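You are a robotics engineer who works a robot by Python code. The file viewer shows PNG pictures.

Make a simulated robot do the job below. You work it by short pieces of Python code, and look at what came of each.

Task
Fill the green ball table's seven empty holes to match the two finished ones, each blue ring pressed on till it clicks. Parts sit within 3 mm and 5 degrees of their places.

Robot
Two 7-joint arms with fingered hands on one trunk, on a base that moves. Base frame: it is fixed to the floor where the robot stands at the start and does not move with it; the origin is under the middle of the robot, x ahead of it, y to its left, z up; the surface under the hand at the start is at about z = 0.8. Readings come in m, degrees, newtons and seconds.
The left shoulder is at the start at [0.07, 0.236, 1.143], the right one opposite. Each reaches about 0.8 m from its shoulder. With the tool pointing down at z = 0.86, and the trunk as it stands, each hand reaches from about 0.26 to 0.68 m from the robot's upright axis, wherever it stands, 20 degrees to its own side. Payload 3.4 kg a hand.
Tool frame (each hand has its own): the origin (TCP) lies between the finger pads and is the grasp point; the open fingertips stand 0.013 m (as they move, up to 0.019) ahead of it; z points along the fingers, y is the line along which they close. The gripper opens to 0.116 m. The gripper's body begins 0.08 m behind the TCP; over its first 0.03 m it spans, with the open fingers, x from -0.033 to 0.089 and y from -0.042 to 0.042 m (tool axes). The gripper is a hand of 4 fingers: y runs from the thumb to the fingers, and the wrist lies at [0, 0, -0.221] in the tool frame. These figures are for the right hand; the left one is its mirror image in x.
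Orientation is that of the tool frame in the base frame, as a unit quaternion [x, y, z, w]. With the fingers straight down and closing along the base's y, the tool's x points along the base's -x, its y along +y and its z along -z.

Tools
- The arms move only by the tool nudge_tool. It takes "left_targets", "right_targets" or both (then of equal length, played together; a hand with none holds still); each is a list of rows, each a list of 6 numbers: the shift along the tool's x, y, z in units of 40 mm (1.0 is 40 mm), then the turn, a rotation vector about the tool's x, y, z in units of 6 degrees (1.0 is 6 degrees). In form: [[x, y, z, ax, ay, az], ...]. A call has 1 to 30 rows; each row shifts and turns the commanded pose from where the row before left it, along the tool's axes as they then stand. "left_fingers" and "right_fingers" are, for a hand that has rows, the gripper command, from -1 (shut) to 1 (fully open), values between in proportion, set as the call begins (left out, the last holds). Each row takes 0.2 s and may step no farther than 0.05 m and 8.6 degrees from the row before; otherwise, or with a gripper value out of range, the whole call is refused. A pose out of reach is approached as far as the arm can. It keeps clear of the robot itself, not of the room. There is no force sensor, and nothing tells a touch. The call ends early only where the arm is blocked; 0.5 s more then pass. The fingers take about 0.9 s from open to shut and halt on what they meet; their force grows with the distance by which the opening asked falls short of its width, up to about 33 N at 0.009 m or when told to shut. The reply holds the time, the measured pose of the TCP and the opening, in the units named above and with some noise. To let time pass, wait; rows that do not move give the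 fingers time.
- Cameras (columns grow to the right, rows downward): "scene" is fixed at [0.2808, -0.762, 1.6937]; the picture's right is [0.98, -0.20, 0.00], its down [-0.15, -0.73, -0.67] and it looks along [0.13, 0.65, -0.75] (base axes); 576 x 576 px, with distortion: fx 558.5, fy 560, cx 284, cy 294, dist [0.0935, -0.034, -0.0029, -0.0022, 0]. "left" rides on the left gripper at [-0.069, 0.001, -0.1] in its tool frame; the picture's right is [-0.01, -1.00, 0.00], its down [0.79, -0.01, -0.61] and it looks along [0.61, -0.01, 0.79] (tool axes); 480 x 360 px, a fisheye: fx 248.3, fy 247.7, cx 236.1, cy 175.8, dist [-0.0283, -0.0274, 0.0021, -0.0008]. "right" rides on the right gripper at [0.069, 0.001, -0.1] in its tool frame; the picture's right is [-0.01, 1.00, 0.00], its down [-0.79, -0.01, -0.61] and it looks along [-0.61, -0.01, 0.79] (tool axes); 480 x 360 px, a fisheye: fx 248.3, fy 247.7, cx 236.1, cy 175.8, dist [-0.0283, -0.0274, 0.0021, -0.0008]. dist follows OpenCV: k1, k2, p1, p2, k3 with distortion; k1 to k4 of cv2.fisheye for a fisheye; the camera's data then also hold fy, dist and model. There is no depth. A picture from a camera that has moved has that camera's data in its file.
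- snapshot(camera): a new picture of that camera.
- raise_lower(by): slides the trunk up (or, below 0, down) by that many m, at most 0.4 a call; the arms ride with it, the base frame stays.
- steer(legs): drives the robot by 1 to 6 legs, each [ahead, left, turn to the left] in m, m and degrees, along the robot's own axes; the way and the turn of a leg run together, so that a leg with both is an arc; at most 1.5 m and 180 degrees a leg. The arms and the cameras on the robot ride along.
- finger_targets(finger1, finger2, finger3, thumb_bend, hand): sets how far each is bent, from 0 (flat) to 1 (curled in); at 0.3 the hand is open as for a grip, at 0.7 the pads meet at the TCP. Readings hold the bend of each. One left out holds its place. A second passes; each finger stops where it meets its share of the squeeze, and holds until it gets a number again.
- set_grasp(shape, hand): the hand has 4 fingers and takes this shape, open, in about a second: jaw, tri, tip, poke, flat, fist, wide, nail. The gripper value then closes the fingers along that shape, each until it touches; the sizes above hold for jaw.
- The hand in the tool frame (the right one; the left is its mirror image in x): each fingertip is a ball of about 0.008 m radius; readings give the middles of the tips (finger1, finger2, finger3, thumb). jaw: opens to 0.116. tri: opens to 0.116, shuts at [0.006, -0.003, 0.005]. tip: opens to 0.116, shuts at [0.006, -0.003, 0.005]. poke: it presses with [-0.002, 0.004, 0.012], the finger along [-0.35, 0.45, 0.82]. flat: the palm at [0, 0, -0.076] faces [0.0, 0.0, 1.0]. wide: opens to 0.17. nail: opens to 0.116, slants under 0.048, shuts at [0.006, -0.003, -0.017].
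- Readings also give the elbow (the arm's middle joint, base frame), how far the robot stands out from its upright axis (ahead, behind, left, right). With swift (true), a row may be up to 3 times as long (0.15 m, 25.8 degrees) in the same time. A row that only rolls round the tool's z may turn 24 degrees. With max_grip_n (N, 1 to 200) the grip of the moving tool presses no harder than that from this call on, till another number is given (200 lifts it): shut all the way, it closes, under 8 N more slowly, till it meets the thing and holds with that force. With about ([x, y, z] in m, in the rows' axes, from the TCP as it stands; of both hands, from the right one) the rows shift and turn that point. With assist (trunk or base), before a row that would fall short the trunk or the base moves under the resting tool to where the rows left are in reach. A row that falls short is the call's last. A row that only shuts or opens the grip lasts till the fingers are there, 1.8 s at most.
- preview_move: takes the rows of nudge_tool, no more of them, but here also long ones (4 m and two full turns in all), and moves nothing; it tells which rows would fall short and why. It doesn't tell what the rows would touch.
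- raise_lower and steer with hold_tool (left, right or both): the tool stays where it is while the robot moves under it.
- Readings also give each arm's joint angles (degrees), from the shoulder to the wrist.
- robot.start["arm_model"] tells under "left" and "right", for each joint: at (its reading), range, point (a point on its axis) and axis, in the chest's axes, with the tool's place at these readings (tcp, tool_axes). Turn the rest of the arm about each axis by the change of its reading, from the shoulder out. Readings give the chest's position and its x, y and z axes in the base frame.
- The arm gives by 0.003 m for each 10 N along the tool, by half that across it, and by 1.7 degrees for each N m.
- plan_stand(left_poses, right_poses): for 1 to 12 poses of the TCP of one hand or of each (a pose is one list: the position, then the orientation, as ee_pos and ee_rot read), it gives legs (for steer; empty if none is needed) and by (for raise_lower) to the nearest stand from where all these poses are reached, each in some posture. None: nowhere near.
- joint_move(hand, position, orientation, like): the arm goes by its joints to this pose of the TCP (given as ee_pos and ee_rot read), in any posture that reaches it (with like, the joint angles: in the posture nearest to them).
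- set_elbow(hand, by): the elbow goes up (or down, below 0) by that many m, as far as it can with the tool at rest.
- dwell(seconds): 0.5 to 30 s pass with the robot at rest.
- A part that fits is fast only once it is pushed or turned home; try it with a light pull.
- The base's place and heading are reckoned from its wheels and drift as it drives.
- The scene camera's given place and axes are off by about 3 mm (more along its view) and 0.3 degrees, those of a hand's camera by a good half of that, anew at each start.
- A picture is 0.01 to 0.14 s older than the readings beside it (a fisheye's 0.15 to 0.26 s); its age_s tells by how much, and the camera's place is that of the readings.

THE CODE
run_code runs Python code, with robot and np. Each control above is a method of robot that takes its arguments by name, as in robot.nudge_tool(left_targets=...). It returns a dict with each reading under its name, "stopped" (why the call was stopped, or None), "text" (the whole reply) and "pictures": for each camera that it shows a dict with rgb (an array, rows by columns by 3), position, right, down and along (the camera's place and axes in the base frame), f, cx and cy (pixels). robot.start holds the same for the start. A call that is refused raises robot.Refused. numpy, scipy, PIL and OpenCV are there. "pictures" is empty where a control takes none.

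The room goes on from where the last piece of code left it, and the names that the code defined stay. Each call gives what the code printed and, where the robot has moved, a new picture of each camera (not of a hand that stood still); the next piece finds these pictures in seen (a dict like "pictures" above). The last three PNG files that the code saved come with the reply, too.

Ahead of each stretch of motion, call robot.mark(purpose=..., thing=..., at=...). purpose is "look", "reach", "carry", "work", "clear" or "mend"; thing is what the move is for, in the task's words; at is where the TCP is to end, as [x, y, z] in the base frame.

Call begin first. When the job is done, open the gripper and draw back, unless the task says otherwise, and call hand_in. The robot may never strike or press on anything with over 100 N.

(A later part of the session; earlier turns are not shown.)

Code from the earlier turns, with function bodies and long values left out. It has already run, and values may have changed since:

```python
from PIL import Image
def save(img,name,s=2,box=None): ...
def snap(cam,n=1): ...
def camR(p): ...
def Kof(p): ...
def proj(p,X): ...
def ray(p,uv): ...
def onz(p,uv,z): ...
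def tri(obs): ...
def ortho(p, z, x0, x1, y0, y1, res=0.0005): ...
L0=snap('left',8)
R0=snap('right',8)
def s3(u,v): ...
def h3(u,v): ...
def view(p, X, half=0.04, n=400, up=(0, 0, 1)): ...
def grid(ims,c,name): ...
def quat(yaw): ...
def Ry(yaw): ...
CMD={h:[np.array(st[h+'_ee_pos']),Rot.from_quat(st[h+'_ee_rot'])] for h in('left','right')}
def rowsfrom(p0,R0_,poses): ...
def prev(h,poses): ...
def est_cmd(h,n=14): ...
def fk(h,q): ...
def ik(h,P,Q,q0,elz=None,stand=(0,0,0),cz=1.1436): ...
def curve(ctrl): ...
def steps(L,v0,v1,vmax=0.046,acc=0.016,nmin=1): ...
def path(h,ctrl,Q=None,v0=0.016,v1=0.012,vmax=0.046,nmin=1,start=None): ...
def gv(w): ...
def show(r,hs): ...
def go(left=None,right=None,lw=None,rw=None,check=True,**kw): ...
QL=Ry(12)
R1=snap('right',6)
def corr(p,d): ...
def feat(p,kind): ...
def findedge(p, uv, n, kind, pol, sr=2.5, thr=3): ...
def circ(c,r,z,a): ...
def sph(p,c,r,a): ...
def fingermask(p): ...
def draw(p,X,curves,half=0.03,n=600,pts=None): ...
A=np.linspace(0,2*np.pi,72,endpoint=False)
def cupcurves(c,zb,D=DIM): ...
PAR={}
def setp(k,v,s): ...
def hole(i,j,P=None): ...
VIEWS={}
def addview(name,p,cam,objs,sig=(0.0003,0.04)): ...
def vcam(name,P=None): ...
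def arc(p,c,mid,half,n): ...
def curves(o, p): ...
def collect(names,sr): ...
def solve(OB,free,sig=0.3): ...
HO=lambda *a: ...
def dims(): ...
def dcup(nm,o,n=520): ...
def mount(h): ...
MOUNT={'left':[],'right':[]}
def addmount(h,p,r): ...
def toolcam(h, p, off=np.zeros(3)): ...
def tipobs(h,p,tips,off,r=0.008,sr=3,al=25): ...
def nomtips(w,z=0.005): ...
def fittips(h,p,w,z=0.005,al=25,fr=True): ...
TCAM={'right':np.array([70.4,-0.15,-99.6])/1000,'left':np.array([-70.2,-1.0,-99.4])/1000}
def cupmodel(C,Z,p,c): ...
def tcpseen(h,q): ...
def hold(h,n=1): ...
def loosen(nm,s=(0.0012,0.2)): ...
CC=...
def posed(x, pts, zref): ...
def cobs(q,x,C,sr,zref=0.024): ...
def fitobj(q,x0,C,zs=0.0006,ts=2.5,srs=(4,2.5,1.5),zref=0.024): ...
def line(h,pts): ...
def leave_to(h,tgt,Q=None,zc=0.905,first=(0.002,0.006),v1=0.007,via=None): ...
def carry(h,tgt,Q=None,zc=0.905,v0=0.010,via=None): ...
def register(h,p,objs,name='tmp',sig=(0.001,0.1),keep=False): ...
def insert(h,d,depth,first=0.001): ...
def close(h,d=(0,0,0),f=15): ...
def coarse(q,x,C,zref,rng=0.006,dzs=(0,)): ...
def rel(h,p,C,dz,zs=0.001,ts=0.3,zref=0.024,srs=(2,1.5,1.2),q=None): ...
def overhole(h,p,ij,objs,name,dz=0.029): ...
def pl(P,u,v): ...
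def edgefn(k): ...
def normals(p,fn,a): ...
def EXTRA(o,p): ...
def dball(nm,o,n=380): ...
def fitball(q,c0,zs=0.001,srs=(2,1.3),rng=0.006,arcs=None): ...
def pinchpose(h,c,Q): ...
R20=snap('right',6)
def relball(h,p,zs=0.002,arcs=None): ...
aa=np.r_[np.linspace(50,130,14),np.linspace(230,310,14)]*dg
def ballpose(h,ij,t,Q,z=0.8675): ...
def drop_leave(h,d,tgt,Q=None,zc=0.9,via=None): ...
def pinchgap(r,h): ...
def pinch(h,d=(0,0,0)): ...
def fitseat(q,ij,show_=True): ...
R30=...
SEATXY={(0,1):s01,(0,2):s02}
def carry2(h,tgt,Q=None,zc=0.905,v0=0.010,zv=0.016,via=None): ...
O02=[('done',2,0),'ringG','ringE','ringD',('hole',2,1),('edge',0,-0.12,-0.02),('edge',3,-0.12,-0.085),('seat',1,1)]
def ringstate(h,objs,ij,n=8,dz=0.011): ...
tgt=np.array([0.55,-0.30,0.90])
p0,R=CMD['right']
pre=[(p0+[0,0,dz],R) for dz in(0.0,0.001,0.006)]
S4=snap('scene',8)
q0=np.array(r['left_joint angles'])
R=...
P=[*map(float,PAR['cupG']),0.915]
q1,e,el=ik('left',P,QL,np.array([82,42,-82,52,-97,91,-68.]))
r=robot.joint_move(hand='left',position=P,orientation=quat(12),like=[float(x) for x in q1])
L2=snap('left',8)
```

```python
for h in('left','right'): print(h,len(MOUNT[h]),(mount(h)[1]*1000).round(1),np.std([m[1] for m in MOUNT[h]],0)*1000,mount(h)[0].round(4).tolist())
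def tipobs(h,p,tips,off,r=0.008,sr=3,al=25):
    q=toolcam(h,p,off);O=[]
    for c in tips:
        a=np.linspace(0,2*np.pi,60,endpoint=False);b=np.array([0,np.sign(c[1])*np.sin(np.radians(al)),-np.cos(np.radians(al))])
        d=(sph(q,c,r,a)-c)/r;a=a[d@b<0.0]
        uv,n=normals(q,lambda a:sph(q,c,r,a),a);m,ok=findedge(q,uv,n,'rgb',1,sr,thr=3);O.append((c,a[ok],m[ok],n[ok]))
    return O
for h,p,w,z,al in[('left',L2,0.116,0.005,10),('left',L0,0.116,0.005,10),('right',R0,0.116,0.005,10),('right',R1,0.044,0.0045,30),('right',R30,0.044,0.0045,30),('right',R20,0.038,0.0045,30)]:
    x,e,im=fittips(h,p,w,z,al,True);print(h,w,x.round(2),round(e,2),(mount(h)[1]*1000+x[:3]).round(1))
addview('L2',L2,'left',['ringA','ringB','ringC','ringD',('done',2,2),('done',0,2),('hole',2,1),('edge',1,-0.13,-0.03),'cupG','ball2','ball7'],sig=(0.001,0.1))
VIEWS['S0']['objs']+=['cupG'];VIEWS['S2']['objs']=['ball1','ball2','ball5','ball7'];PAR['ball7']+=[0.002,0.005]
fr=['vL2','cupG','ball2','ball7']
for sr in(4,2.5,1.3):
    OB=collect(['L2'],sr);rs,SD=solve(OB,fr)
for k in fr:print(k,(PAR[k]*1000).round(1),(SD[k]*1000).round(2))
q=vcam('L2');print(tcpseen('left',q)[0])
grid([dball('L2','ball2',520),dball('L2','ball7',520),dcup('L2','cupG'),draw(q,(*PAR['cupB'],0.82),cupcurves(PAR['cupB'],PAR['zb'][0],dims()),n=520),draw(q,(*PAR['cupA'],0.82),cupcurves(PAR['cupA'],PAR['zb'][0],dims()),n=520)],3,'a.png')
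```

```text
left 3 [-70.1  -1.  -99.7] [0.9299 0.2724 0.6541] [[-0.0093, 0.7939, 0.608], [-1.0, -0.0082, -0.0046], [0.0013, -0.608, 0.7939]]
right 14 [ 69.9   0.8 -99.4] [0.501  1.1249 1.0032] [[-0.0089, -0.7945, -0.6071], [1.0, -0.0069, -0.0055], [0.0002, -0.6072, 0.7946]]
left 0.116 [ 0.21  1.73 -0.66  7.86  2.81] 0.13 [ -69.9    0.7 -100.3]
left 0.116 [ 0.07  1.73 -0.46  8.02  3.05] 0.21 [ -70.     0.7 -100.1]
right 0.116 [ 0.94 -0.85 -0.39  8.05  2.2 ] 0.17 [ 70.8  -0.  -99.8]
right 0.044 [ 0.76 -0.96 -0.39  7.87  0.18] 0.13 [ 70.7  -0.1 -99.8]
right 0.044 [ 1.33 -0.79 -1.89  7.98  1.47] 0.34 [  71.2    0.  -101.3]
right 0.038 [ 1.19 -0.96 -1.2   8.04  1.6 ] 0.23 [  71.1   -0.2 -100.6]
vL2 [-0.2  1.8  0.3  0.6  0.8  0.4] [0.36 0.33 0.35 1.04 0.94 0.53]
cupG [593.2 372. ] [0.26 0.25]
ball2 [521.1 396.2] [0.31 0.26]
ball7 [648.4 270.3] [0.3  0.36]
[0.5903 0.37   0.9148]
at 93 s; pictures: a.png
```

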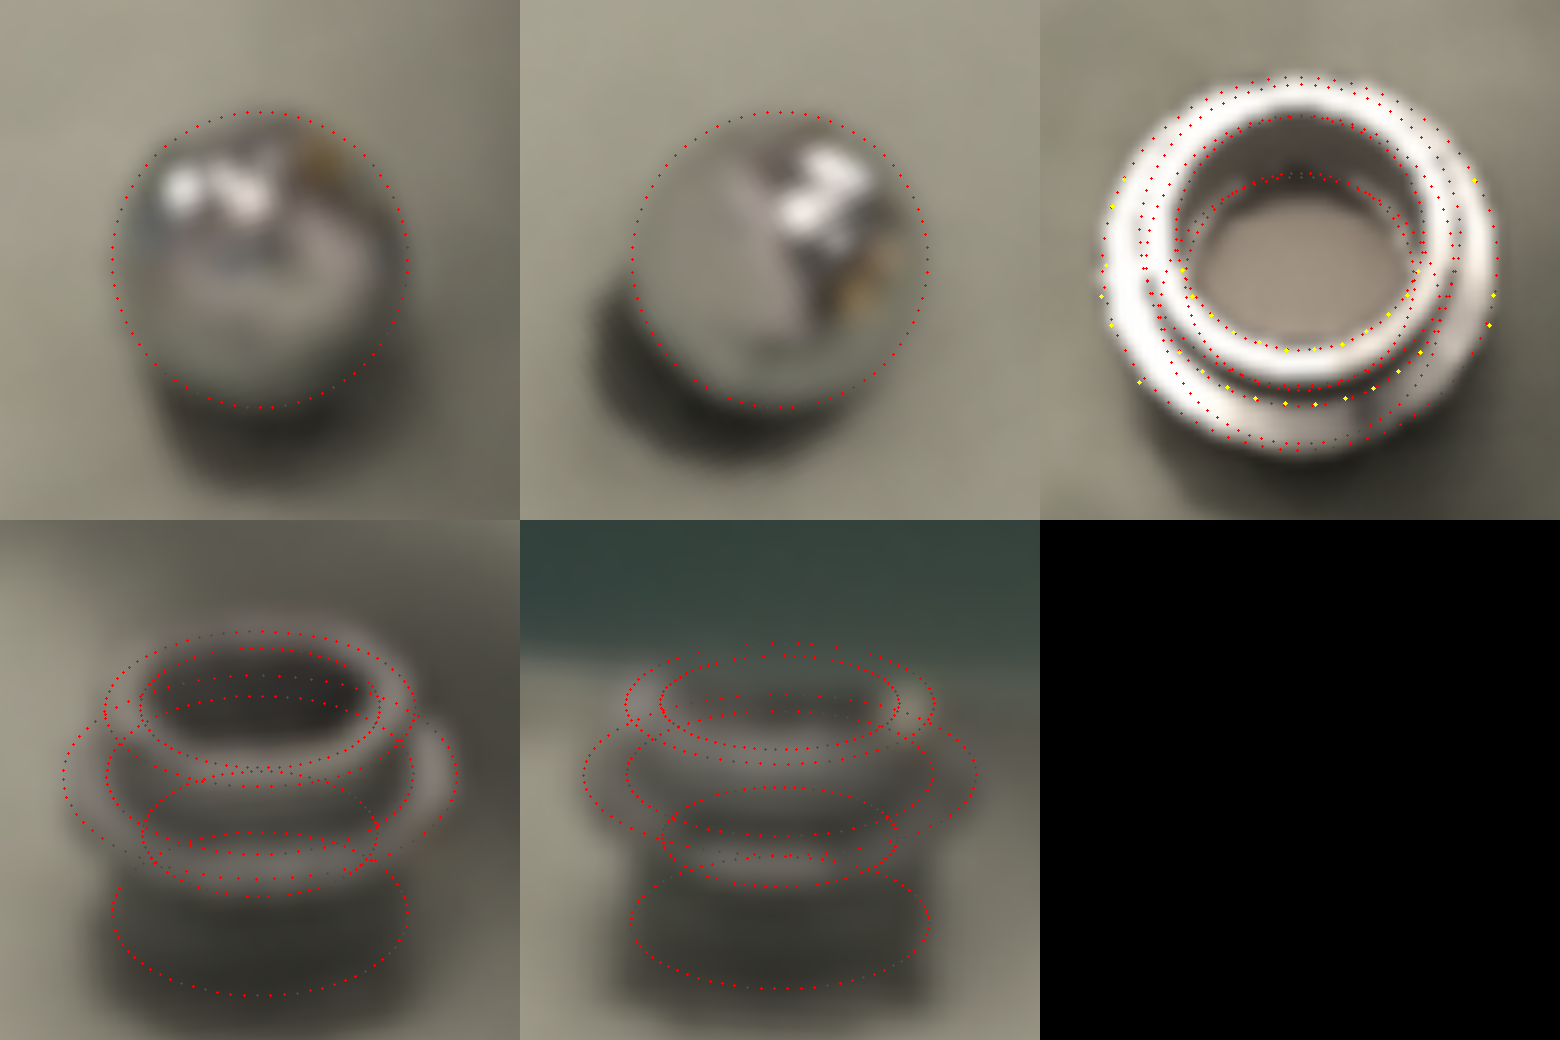

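```python
TCAM['left']=np.array([-69.4,0.7,-99.5])/1000
P,Q=tcpseen('left',vcam('L2'));off=CMD['left'][0]-P;print(off)
tgt=np.r_[PAR['cupG']+off[:2]*0.7,0.8288]
robot.mark(purpose='reach',thing='cup',at=tgt.tolist())
pp=path('left',[tgt+[0,0,0.04],tgt],v0=0.012,v1=0.006);r=go(left=pp+[pp[-1]],lw=0.044)
L3=snap('left',8);addmount('left',L3,r)
x,b,P,im=rel('left',L3,CC,0.027,zs=0.0015);Image.fromarray(im).save('a.png')
x_,e,im=fittips('left',L3,0.044,0.0045,30,True);print(x_.round(2),e,(mount('left')[1]*1000+x_[:3]).round(1))
```

```text
[0.0012 0.0022 0.0003]
left t 94.4 pos [0.5936, 0.3731, 0.8282] err mm [-0.4 -0.4 -0.6] rot [-0.11  0.21  0.28] w 0.0413 stop None
   tips [[-18.5, 27.4, 4.4], [18.7, 27.3, 3.8], [19.1, -27.0, 3.9], [-18.7, -27.8, 3.9]] q [75.0, 41.1, -79.3, 51.0, -99.1, 83.5, -68.4] chest z 1.1438
rel mm [  2.3   0.  -27.8] tool [-2.3 -0.4 27.8] tilt [-0.1  0.2] world [0.5934 0.3726 0.8013] e 0.46
[-2.3  -0.68 -1.96  8.65 -1.14] 0.3462940025269342 [ -71.6   -1.2 -102. ]
at 94 s; pictures: scene, left, a.png
```

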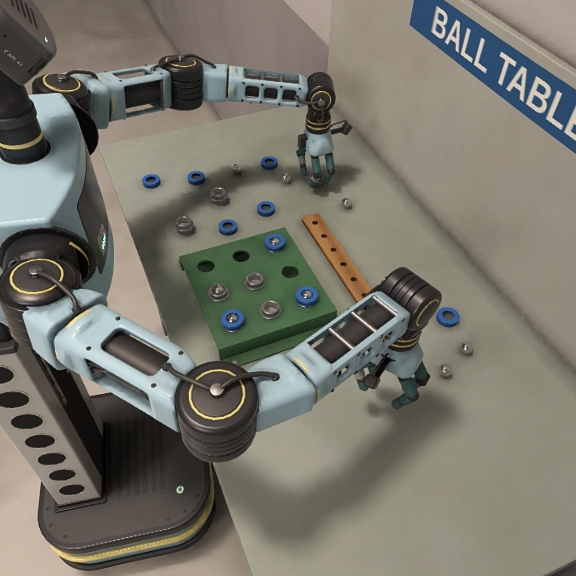

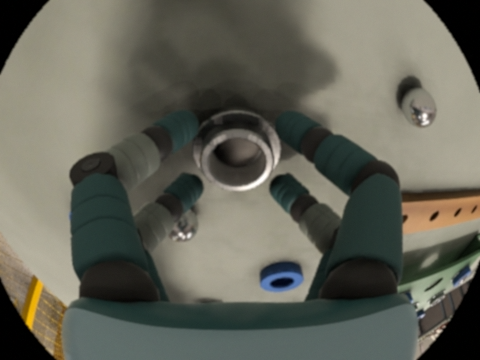

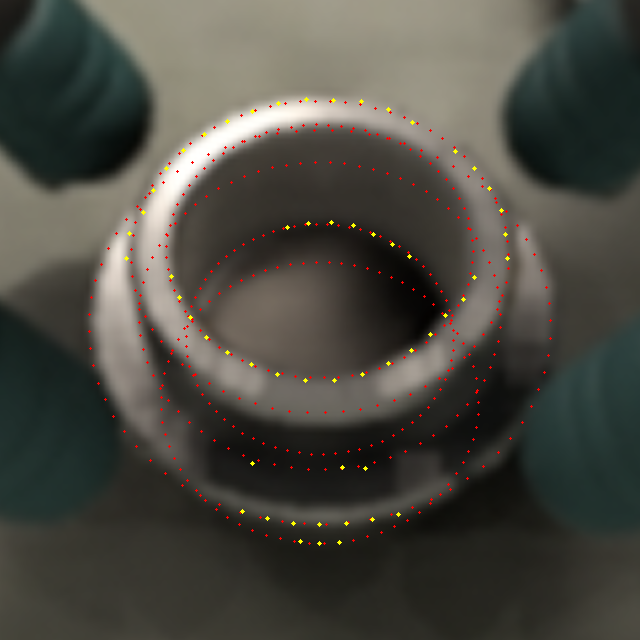

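```python
x_,e,im=fittips('left',L3,0.039,0.0042,30,True);print(x_.round(2),e,(mount('left')[1]*1000+x_[:3]).round(1))
def grip(h,d=(0,0,0),f=15):
    r=close(h,d,f);t=np.array(r[h+'_fingertips'])
    r2=robot.dwell(seconds=0.5) if np.abs(t[:,1]).mean()>0.0195 else r
    if r2 is not r: show(r2,[h])
    return r2
r=grip('left',(0.002,0.0,-0.0006))
t=np.array(r['left_fingertips'])
if 0.0135<np.abs(t[:,1]).mean()<0.0195 and np.abs(t[:,1]).min()>0.011:
    hxy=hole(2,1);robot.mark(purpose='carry',thing='cup',at=[*map(float,hxy),0.853])
    tgt=np.r_[hxy+[0.0008,0.001],0.875];pp=carry2('left',tgt,zc=0.915,zv=0.012);print(np.array([p for p,_ in pp]).round(3))
    r=go(left=pp);L4=snap('left',8);addmount('left',L4,r);save(L4['rgb'],'a.png',3)
```

```text
[-1.08  1.27 -0.79  8.06 -1.9 ] 0.26495873678198295 [ -70.4    0.8 -100.9]
left t 95.9 pos [0.5952, 0.3729, 0.8286] err mm [-0.8 -0.6  0.4] rot [-0.11  0.21  0.28] w 0.0228 stop None
   tips [[-18.2, 16.1, 3.5], [18.7, 17.8, 4.1], [17.8, -16.4, 2.9], [-18.6, -14.6, 3.3]] q [75.3, 40.1, -79.3, 49.3, -99.1, 83.5, -69.1] chest z 1.1429
[[0.596 0.373 0.837]
 [0.592 0.365 0.859]
 [0.581 0.338 0.884]
 [0.566 0.302 0.899]
 [0.55  0.263 0.907]
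 [0.534 0.224 0.911]
 [0.518 0.185 0.912]
 [0.502 0.146 0.913]
 [0.486 0.107 0.913]
 [0.47  0.068 0.911]
 [0.459 0.043 0.899]
 [0.459 0.043 0.88 ]
 [0.459 0.043 0.875]
 [0.459 0.043 0.875]
 [0.459 0.043 0.875]]
left t 99.7 pos [0.4591, 0.0432, 0.873] err mm [ 0.1  0.4 -2. ] rot [-0.11  0.21  0.28] w 0.0207 stop None
   tips [[-18.9, 15.2, 3.3], [19.0, 16.0, 4.8], [18.5, -16.4, 4.3], [-18.6, -14.6, 3.3]] q [77.1, 23.7, -83.4, 94.8, -101.6, 92.2, -7.6] chest z 1.1466
at 100 s; pictures: scene, left, a.png
```

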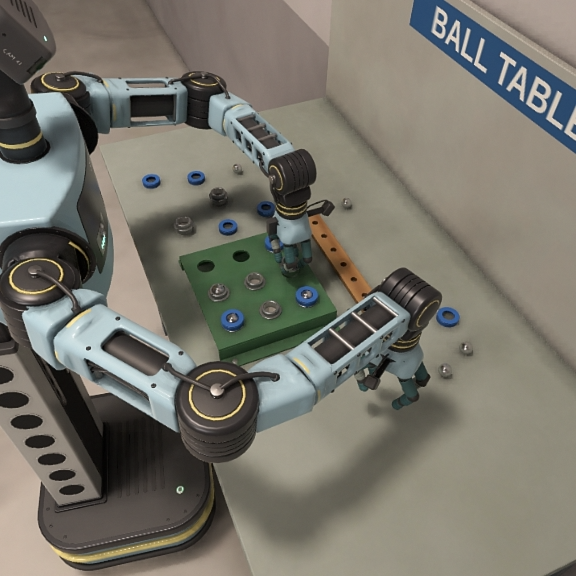

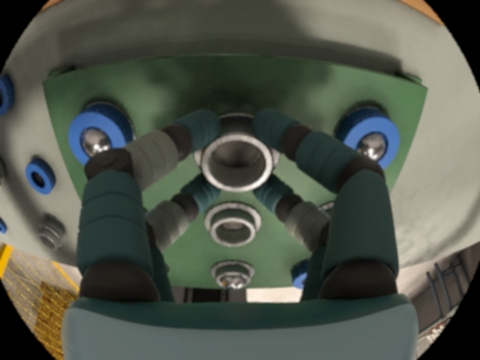

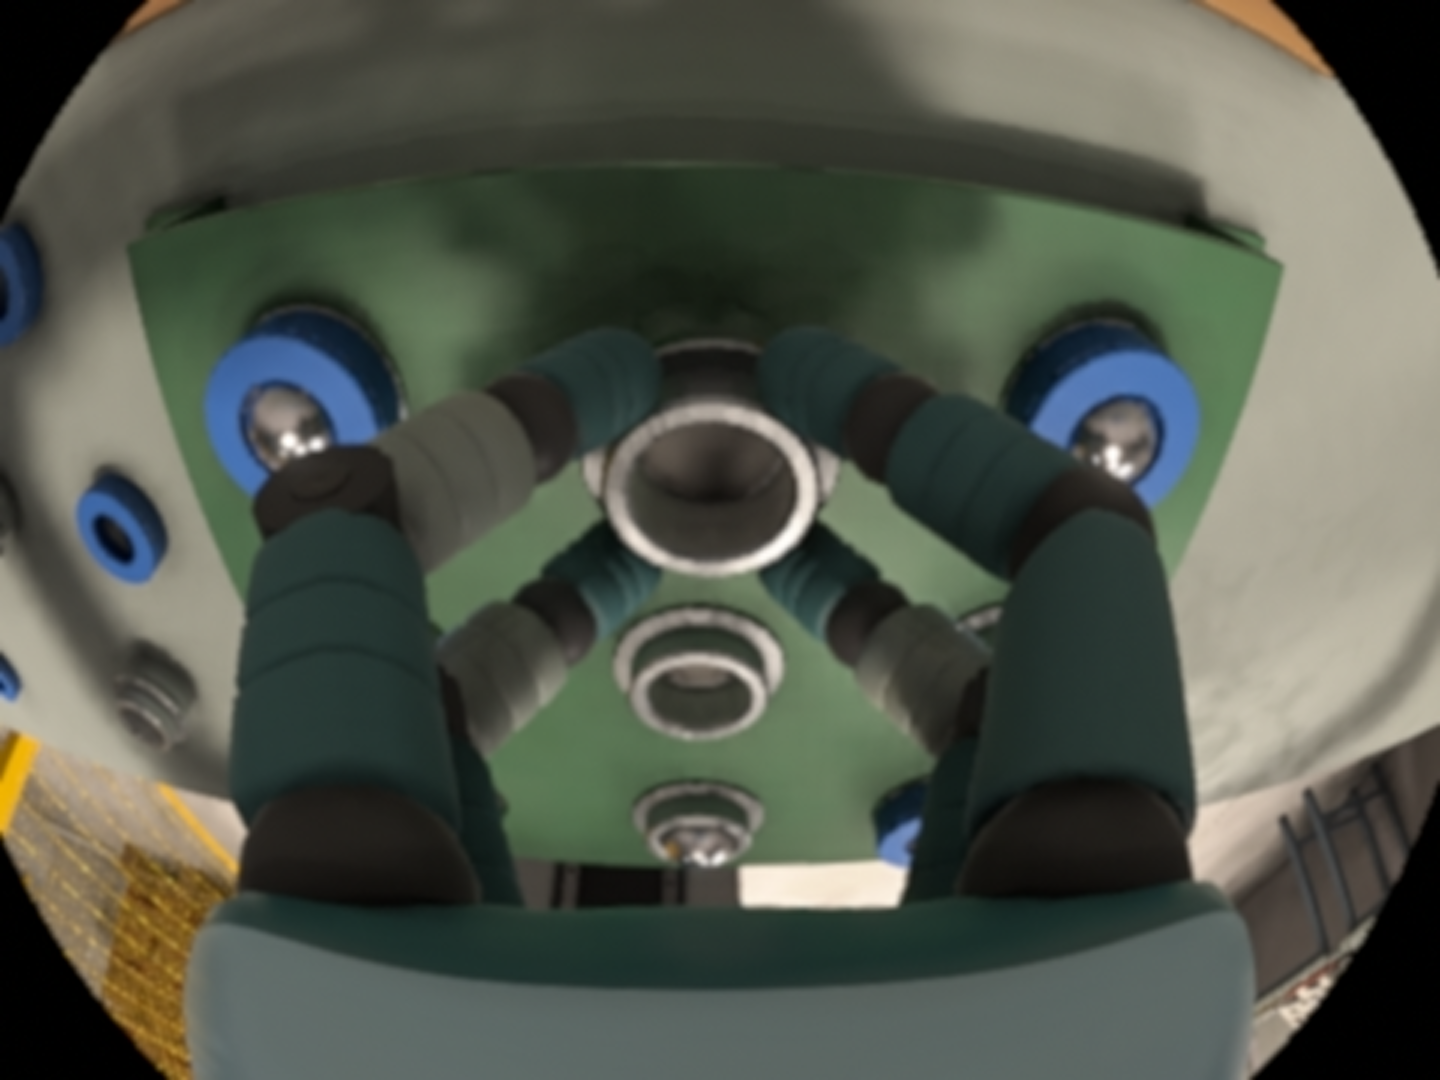

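```python
O21=[('edge',1,-0.13,0.13),('edge',3,0.04,0.12),('edge',2,0.04,0.12),('edge',0,-0.06,-0.03),('edge',0,0.03,0.06),'ringA',('done',2,0),('done',2,2),('seat',1,1)]
CL={k:list(v) for k,v in CC.items()}
CL['flL']=[0.0227,0.0188,108,10,4,'rgb',1];CL['flR']=[0.0227,0.0188,-108,10,4,'rgb',1];CL['inF']=[CC['in'][0],CC['in'][1],180,90,16,'lum',1];CL['topN']=[CC['top'][0],CC['top'][1],0,35,8,'lum',-1]
def overhole(h,p,ij,objs,name,dz=0.0285,C=CC,zs=0.0012):
    q=register(h,p,objs,name,keep=True)
    x,b,P,im=rel(h,p,C,dz,zs=zs,ts=3,q=q);mid=posed(x,np.array([[0,0,0.004]]),0.024)[0];d=hole(*ij)-mid[:2];gap=b[2]-PAR['zp'][0];print('corr mm',(d*1000).round(2),'gap',round(gap*1000,1),P)
    im2=draw(q,np.r_[P[:2],0.86],[circ(hole(*ij),PAR['rh'][0],PAR['zp'][0],A[::2])],half=0.032,n=640);im2=np.clip(im2*2.2,0,255).astype(np.uint8);grid([im,im2],2,'a.png');return d,gap
d,gap=overhole('left',L4,(2,1),O21,'L4')
d2,gap2=overhole('left',L4,(2,1),O21,'L4',C=CL)
OB=collect(['L4'],1.3);rs,_=solve(OB,['vL4'])
for ob,e in zip(OB,rs):print(ob[1],len(e),np.median(e).round(2),np.median(np.abs(e)).round(2))
```

```text
reg [0.9 1.2 0.8 0.1 1.9 0. ] [0.2 0.2 0.1 0.9 0.9 0.6] 0.21
rel mm [  0.8  -0.  -28.4] tool [-0.8 -0.1 28.4] tilt [ 0.2 -0.4] world [0.4571 0.0399 0.8459] e 0.31
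corr mm [0.95 1.86] gap 5.5 [0.4564 0.0399 0.8743]
reg [0.9 1.2 0.8 0.1 1.9 0. ] [0.2 0.2 0.1 0.9 0.9 0.6] 0.21
rel mm [  0.7  -0.  -28.5] tool [-0.8 -0.1 28.5] tilt [ 0.5 -0.7] world [0.4571 0.0398 0.8459] e 0.35
corr mm [0.89 1.77] gap 5.5 [0.4564 0.0399 0.8743]
('edge', 1, -0.13, 0.13) 8 0.01 0.2
('edge', 3, 0.04, 0.12) 14 0.11 0.11
('edge', 2, 0.04, 0.12) 14 0.07 0.07
('edge', 0, -0.06, -0.03) 14 0.33 0.33
('edge', 0, 0.03, 0.06) 14 -0.32 0.32
ringA 16 0.11 0.11
ringA 10 0.14 0.14
ringA 14 0.06 0.16
('done', 2, 0) 9 -0.22 0.22
('done', 2, 0) 8 -0.1 0.31
('done', 2, 2) 9 -0.09 0.12
('done', 2, 2) 7 -0.44 0.59
('seat', 1, 1) 19 0.35 0.56
('seat', 1, 1) 8 -0.08 0.09
at 100 s; pictures: a.png
```

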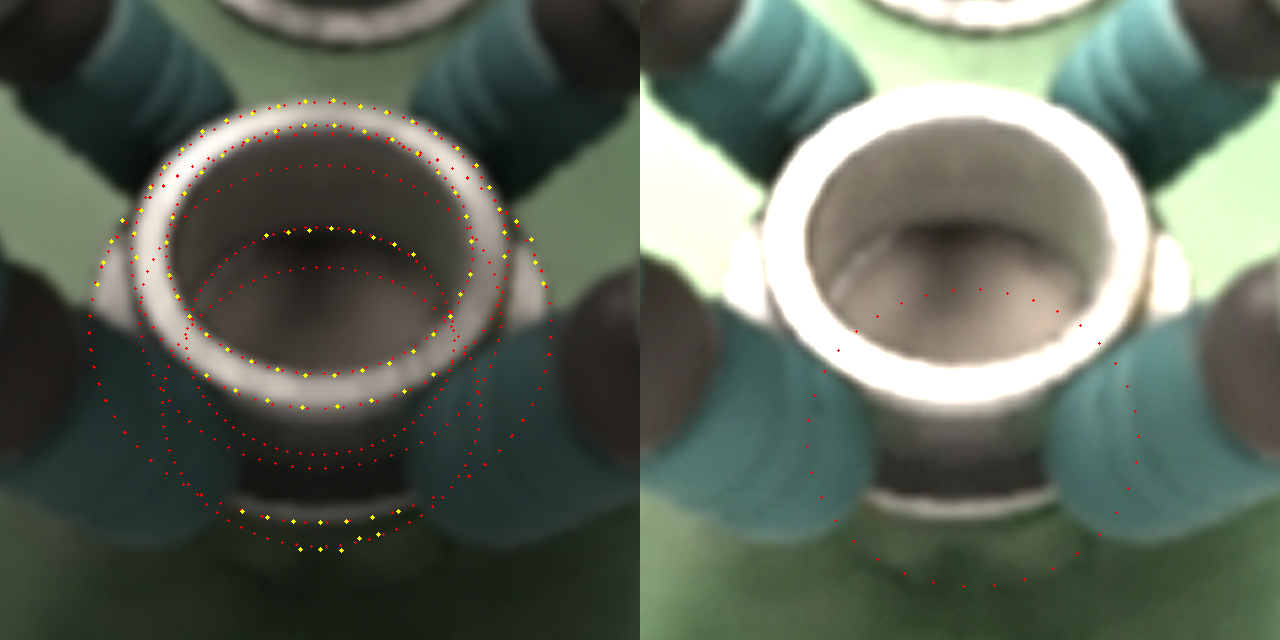

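```python
def insert(h,d,depth,first=0.001):
    p0=CMD[h][0].copy();d=np.r_[d[:2],0];zs=[first,first+0.003]+list(np.linspace(first+0.003,depth-0.002,3)[1:])+[depth]
    return go(**{h:line(h,[p0+d-[0,0,z] for z in zs])})
r=insert('left',(d+d2)/2,gap+0.0163,0.001)
L5=snap('left',3);save(L5['rgb'],'a.png',5,(120,60,360,260))
```

```text
left t 101.0 pos [0.4602, 0.0461, 0.8543] err mm [0.2 1.5 1.1] rot [-0.11  0.21  0.28] w 0.0206 stop None
   tips [[-18.9, 15.2, 3.3], [19.0, 16.0, 4.8], [18.5, -16.4, 4.3], [-18.6, -14.6, 3.3]] q [75.5, 23.7, -84.6, 93.6, -103.2, 90.1, -8.5] chest z 1.1462
at 101 s; pictures: scene, left, a.png
```

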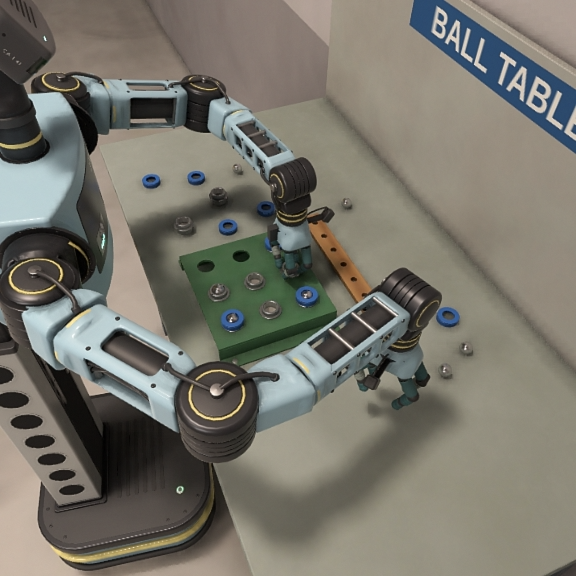

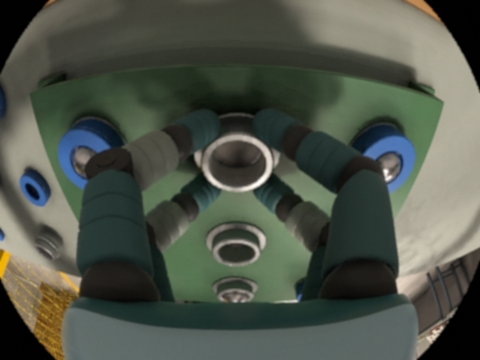

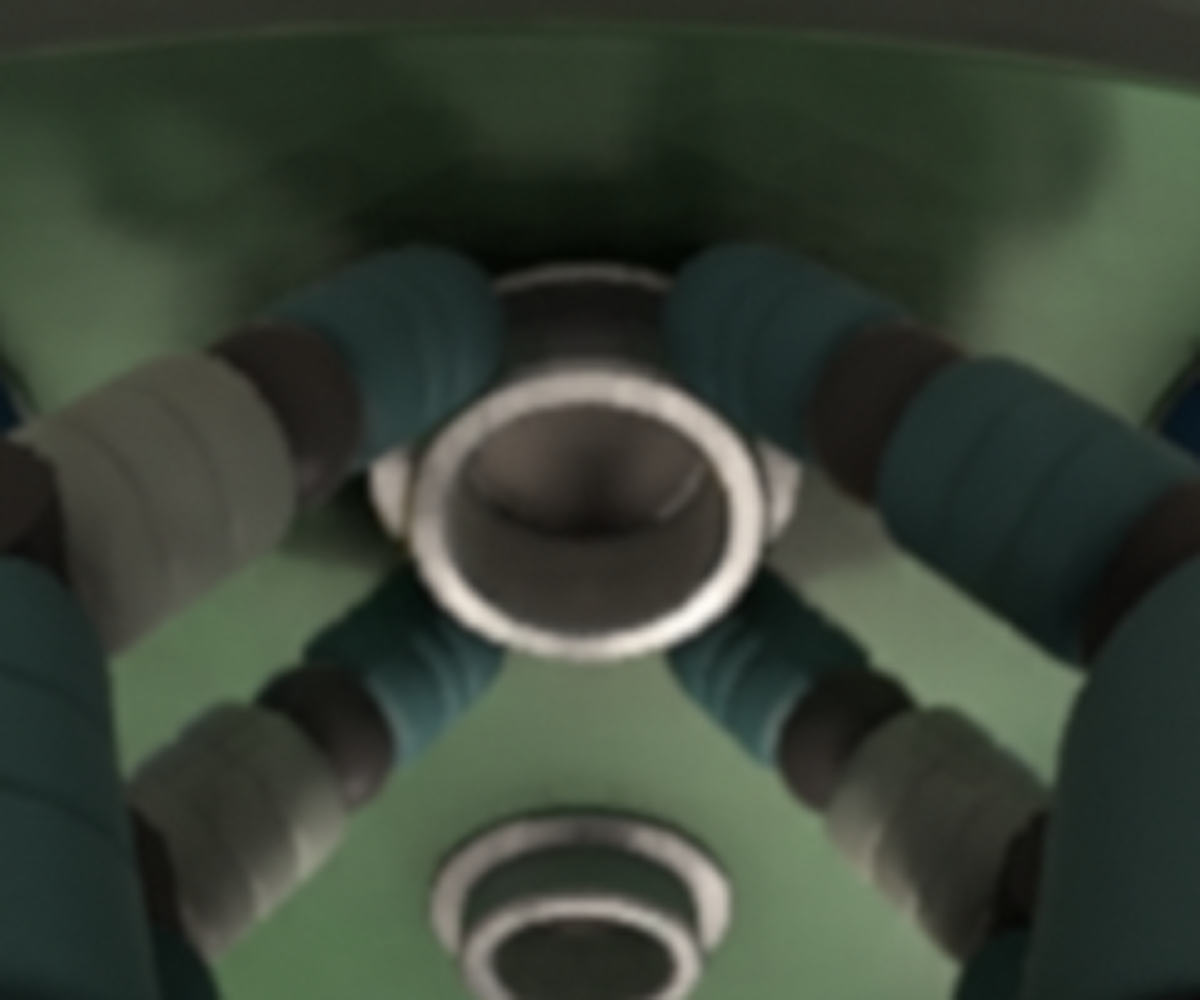

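```python
LOFF=np.array([0.0028,0.0019,0])
tgt=pinchpose('left',np.r_[PAR['ball7'],PAR['zb'][0]+0.0122],QL)+LOFF;print(tgt)
robot.mark(purpose='reach',thing='ball',at=tgt.tolist())
pp=leave_to('left',tgt,zc=0.897,v1=0.006);r=go(left=pp+[pp[-1]],lw=0.042)
L6=snap('left',8);addmount('left',L6,r);t,c,im=relball('left',L6);Image.fromarray(im).save('a.png')
```

```text
[0.6326 0.2683 0.8191]
left t 104.9 pos [0.6323, 0.2679, 0.8188] err mm [-0.3 -0.4 -0.3] rot [-0.09 -0.02  0.28] w 0.0419 stop None
   tips [[-18.6, 28.4, 5.0], [18.6, 29.7, 4.5], [18.8, -29.3, 5.6], [-17.8, -28.9, 5.5]] q [76.9, 20.8, -81.7, 33.6, -99.7, 81.8, -65.1] chest z 1.1463
ball in tool mm [-19.   -0.2   3.7] world [0.6501 0.2704 0.8147]
at 105 s; pictures: scene, left, a.png
```

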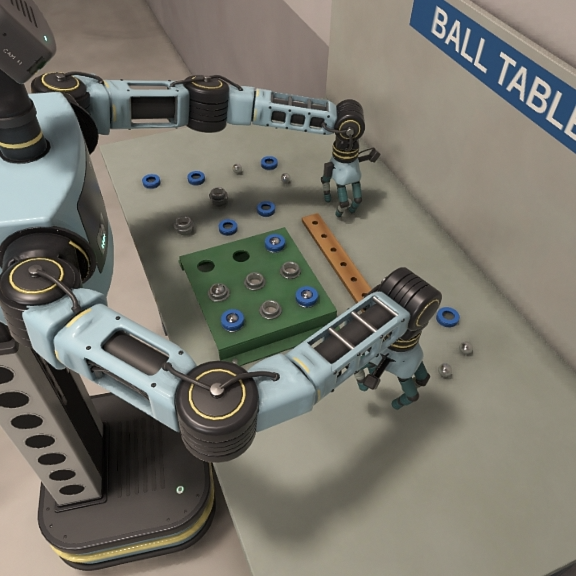

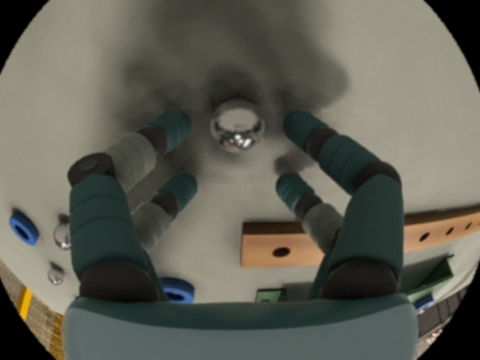

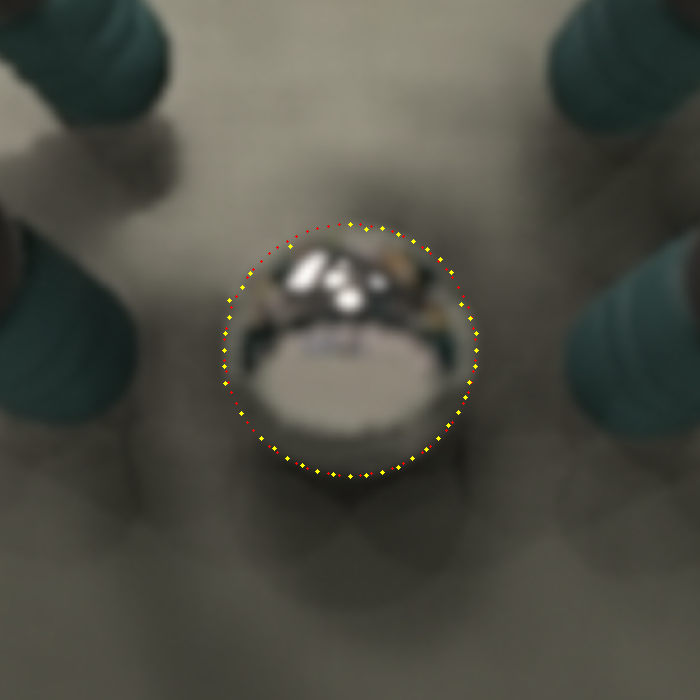

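```python
r=pinch('left');g=pinchgap(r,'left');print(g)
L7=snap('left',4);t,c,im=relball('left',L7,arcs=aa);Image.fromarray(im).save('b.png')
if 0.034<g<0.0378:
    tgt=ballpose('left',(1,1),(t[0],0.0),QL,z=0.8672)+[0.0026,0.0028,0]
    robot.mark(purpose='carry',thing='ball',at=tgt.tolist())
    pp=carry('left',tgt,zc=0.905,v0=0.008);r=go(left=pp+[pp[-1]])
    L8=snap('left',6);t,c,im=relball('left',L8,arcs=aa);save(L8['rgb'],'a.png',3)
```

```text
left t 106.4 pos [0.6325, 0.2681, 0.819] err mm [-0.1 -0.2 -0.1] rot [-0.21  0.08  0.28] w 0.0171 stop None
   tips [[-19.8, 22.0, 4.3], [18.7, 12.9, 3.9], [18.8, -11.3, 5.1], [-17.7, -17.9, 5.0]] q [77.0, 20.7, -81.6, 33.4, -99.7, 81.8, -65.3] chest z 1.1462
left t 106.9 pos [0.6326, 0.268, 0.8192] err mm [ 0.  -0.3  0.1] rot [-0.21  0.08  0.28] w 0.0134 stop None
   tips [[-19.2, 23.4, 4.2], [18.5, 7.3, 5.1], [18.9, -5.5, 4.4], [-17.7, -17.9, 5.0]] q [77.0, 20.7, -81.6, 33.4, -99.7, 81.8, -65.3] chest z 1.1463
left t 107.4 pos [0.6326, 0.2681, 0.8188] err mm [ 0.  -0.2 -0.3] rot [-0.21  0.08  0.28] w 0.0128 stop None
   tips [[-19.1, 21.5, 3.9], [18.9, 6.6, 3.7], [19.6, -4.1, 4.5], [-17.6, -15.0, 4.4]] q [77.0, 20.7, -81.6, 33.3, -99.7, 81.8, -65.3] chest z 1.1462
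0.0365
ball in tool mm [-19.8   2.8   2.9] world [0.6505 0.2737 0.8155]
left t 111.4 pos [0.364, 0.0249, 0.8682] err mm [1.2 0.9 1. ] rot [-0.21  0.08  0.28] w 0.0128 stop None
   tips [[-19.2, 20.4, 3.6], [18.9, 6.6, 3.7], [19.6, -4.1, 4.5], [-17.6, -15.0, 4.4]] q [75.9, 25.5, -86.6, 114.1, -102.7, 92.5, 10.2] chest z 1.1438
ball in tool mm [-20.3   2.2   2.7] world [0.3829 0.031  0.8643]
at 111 s; pictures: scene, left, b.png, a.png
```

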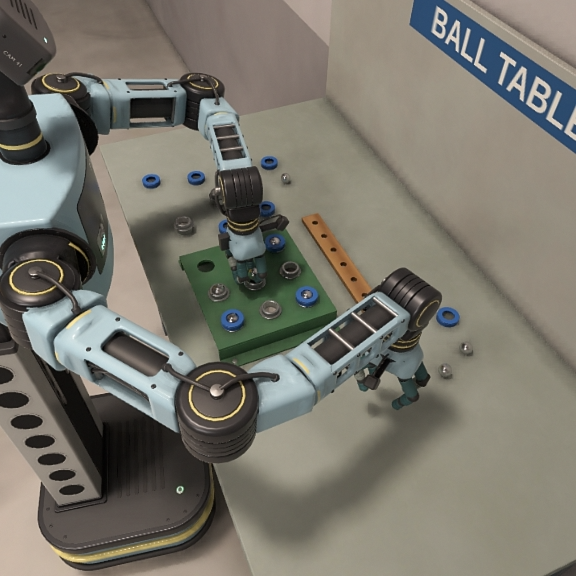

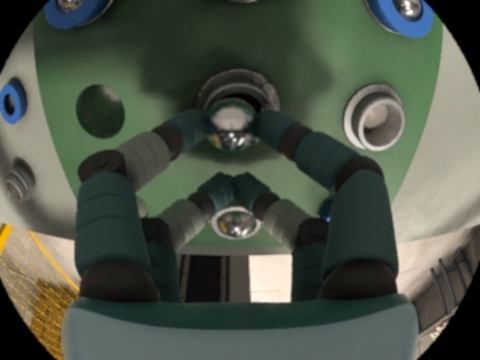

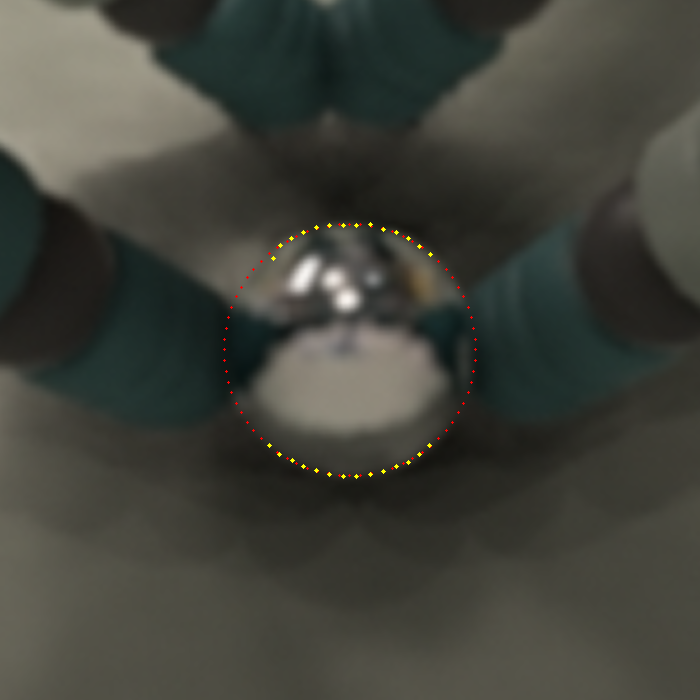

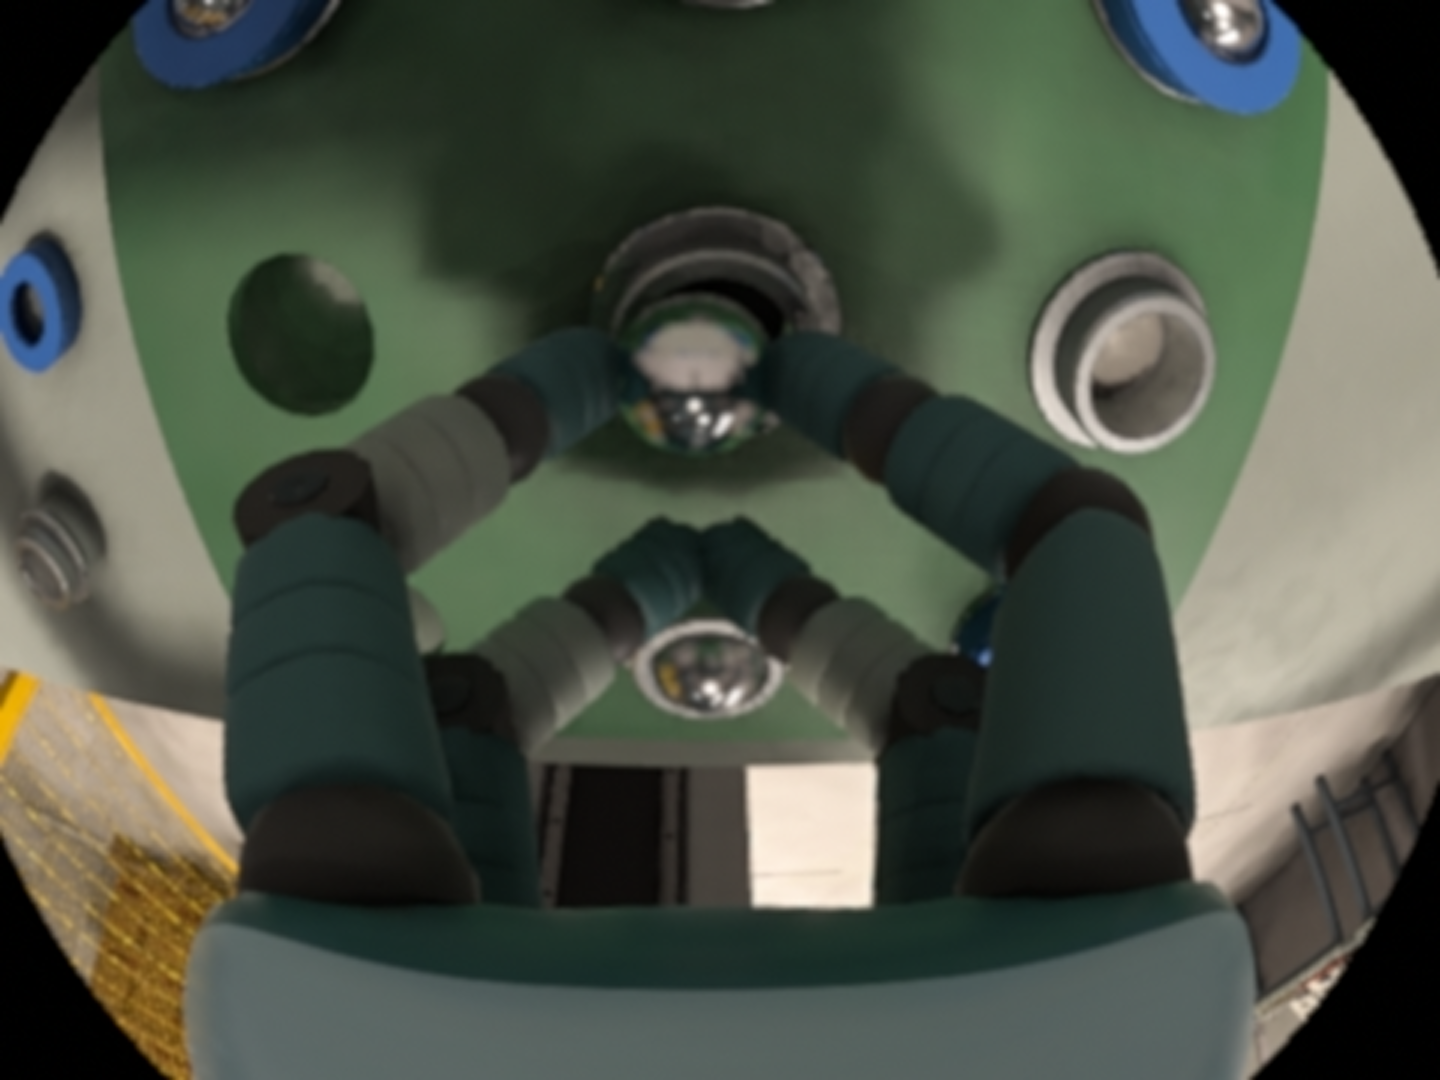

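```python
O11=[('edge',3,-0.08,0.07),('edge',2,-0.08,0.07),('edge',0,-0.035,0.035),('hole',1,0),'ringA',('done',2,2),('done',2,0),('seat',1,2)]
q=register('left',L8,O11,'L8',keep=True);P,Q=tcpseen('left',q);c=P+Q.apply(t)
s11,im1=fitseat(q,(1,1));s12,im2=fitseat(q,(1,2));print(c,(s11-c[:2])*1000,CMD['left'][0]-P);grid([im1,im2],2,'b.png')
SEATXY[(1,1)]=s11;SEATXY[(1,2)]=s12
```

```text
reg [ 1.5  2.7  0.9 -1.7  1.4 -0.8] [0.2 0.2 0.1 1.1 1.  0.7] 0.2
seat (1, 1) [ 0.02 -0.46] 0.35
seat (1, 2) [0.9  0.83] 0.25
[0.3804 0.0287 0.8653] [-0.6644 -3.3752] [ 0.0017  0.0018 -0.0009]
at 111 s; pictures: b.png
```

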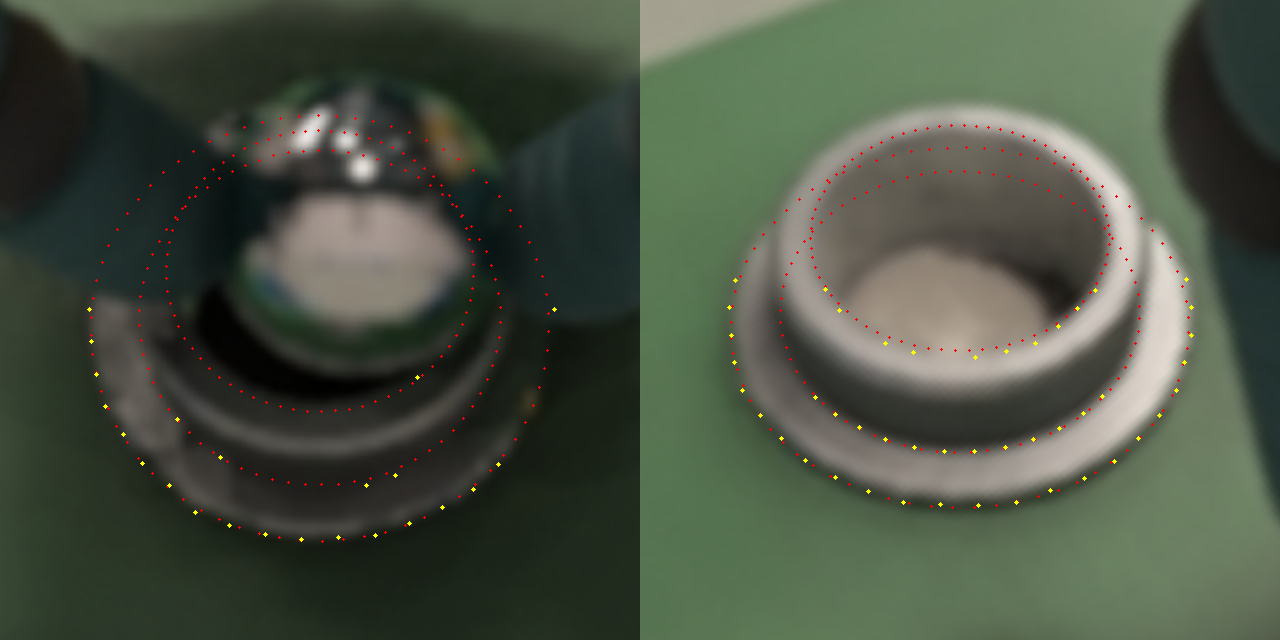

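```python
p1=CMD['left'][0]+[-0.0006,-0.0033,-0.0015]
r=go(left=line('left',[p1]))
tgt=np.r_[PAR['cupB']+[0.0022,0.0016],0.8282]
robot.mark(purpose='reach',thing='cup',at=tgt.tolist())
r=go(left=drop_leave('left',(0,0,0),tgt,zc=0.897),lw=0.046)
L9=snap('left',8);addmount('left',L9,r)
x,b,P,im=rel('left',L9,CC,0.027,zs=0.0015);Image.fromarray(im).save('a.png');S5=snap('scene',6);save(S5['rgb'],'b.png',6,(170,210,350,380))
```

```text
left t 112.1 pos [0.3636, 0.0225, 0.8657] err mm [1.4 1.8 0. ] rot [-0.1   0.09  0.28] w 0.0128 stop None
   tips [[-19.2, 20.4, 3.6], [18.9, 6.6, 3.7], [19.6, -4.1, 4.5], [-17.6, -15.0, 4.4]] q [75.8, 24.8, -86.8, 113.6, -102.9, 92.4, 10.4] chest z 1.1438
left t 116.8 pos [0.3423, 0.3521, 0.828] err mm [-0.7 -0.7 -0.2] rot [-0.21  0.08  0.28] w 0.0458 stop None
   tips [[-19.2, 30.7, 5.0], [18.3, 31.8, 5.0], [19.2, -30.5, 4.8], [-17.5, -30.6, 4.3]] q [64.4, 90.6, -83.5, 127.0, -101.4, 74.6, -39.8] chest z 1.1445
rel mm [ -0.2   0.1 -26.6] tool [ 0.   0.3 26.6] tilt [-0.   0.1] world [0.3425 0.3514 0.8012] e 0.37
at 117 s; pictures: scene, left, a.png, b.png
```

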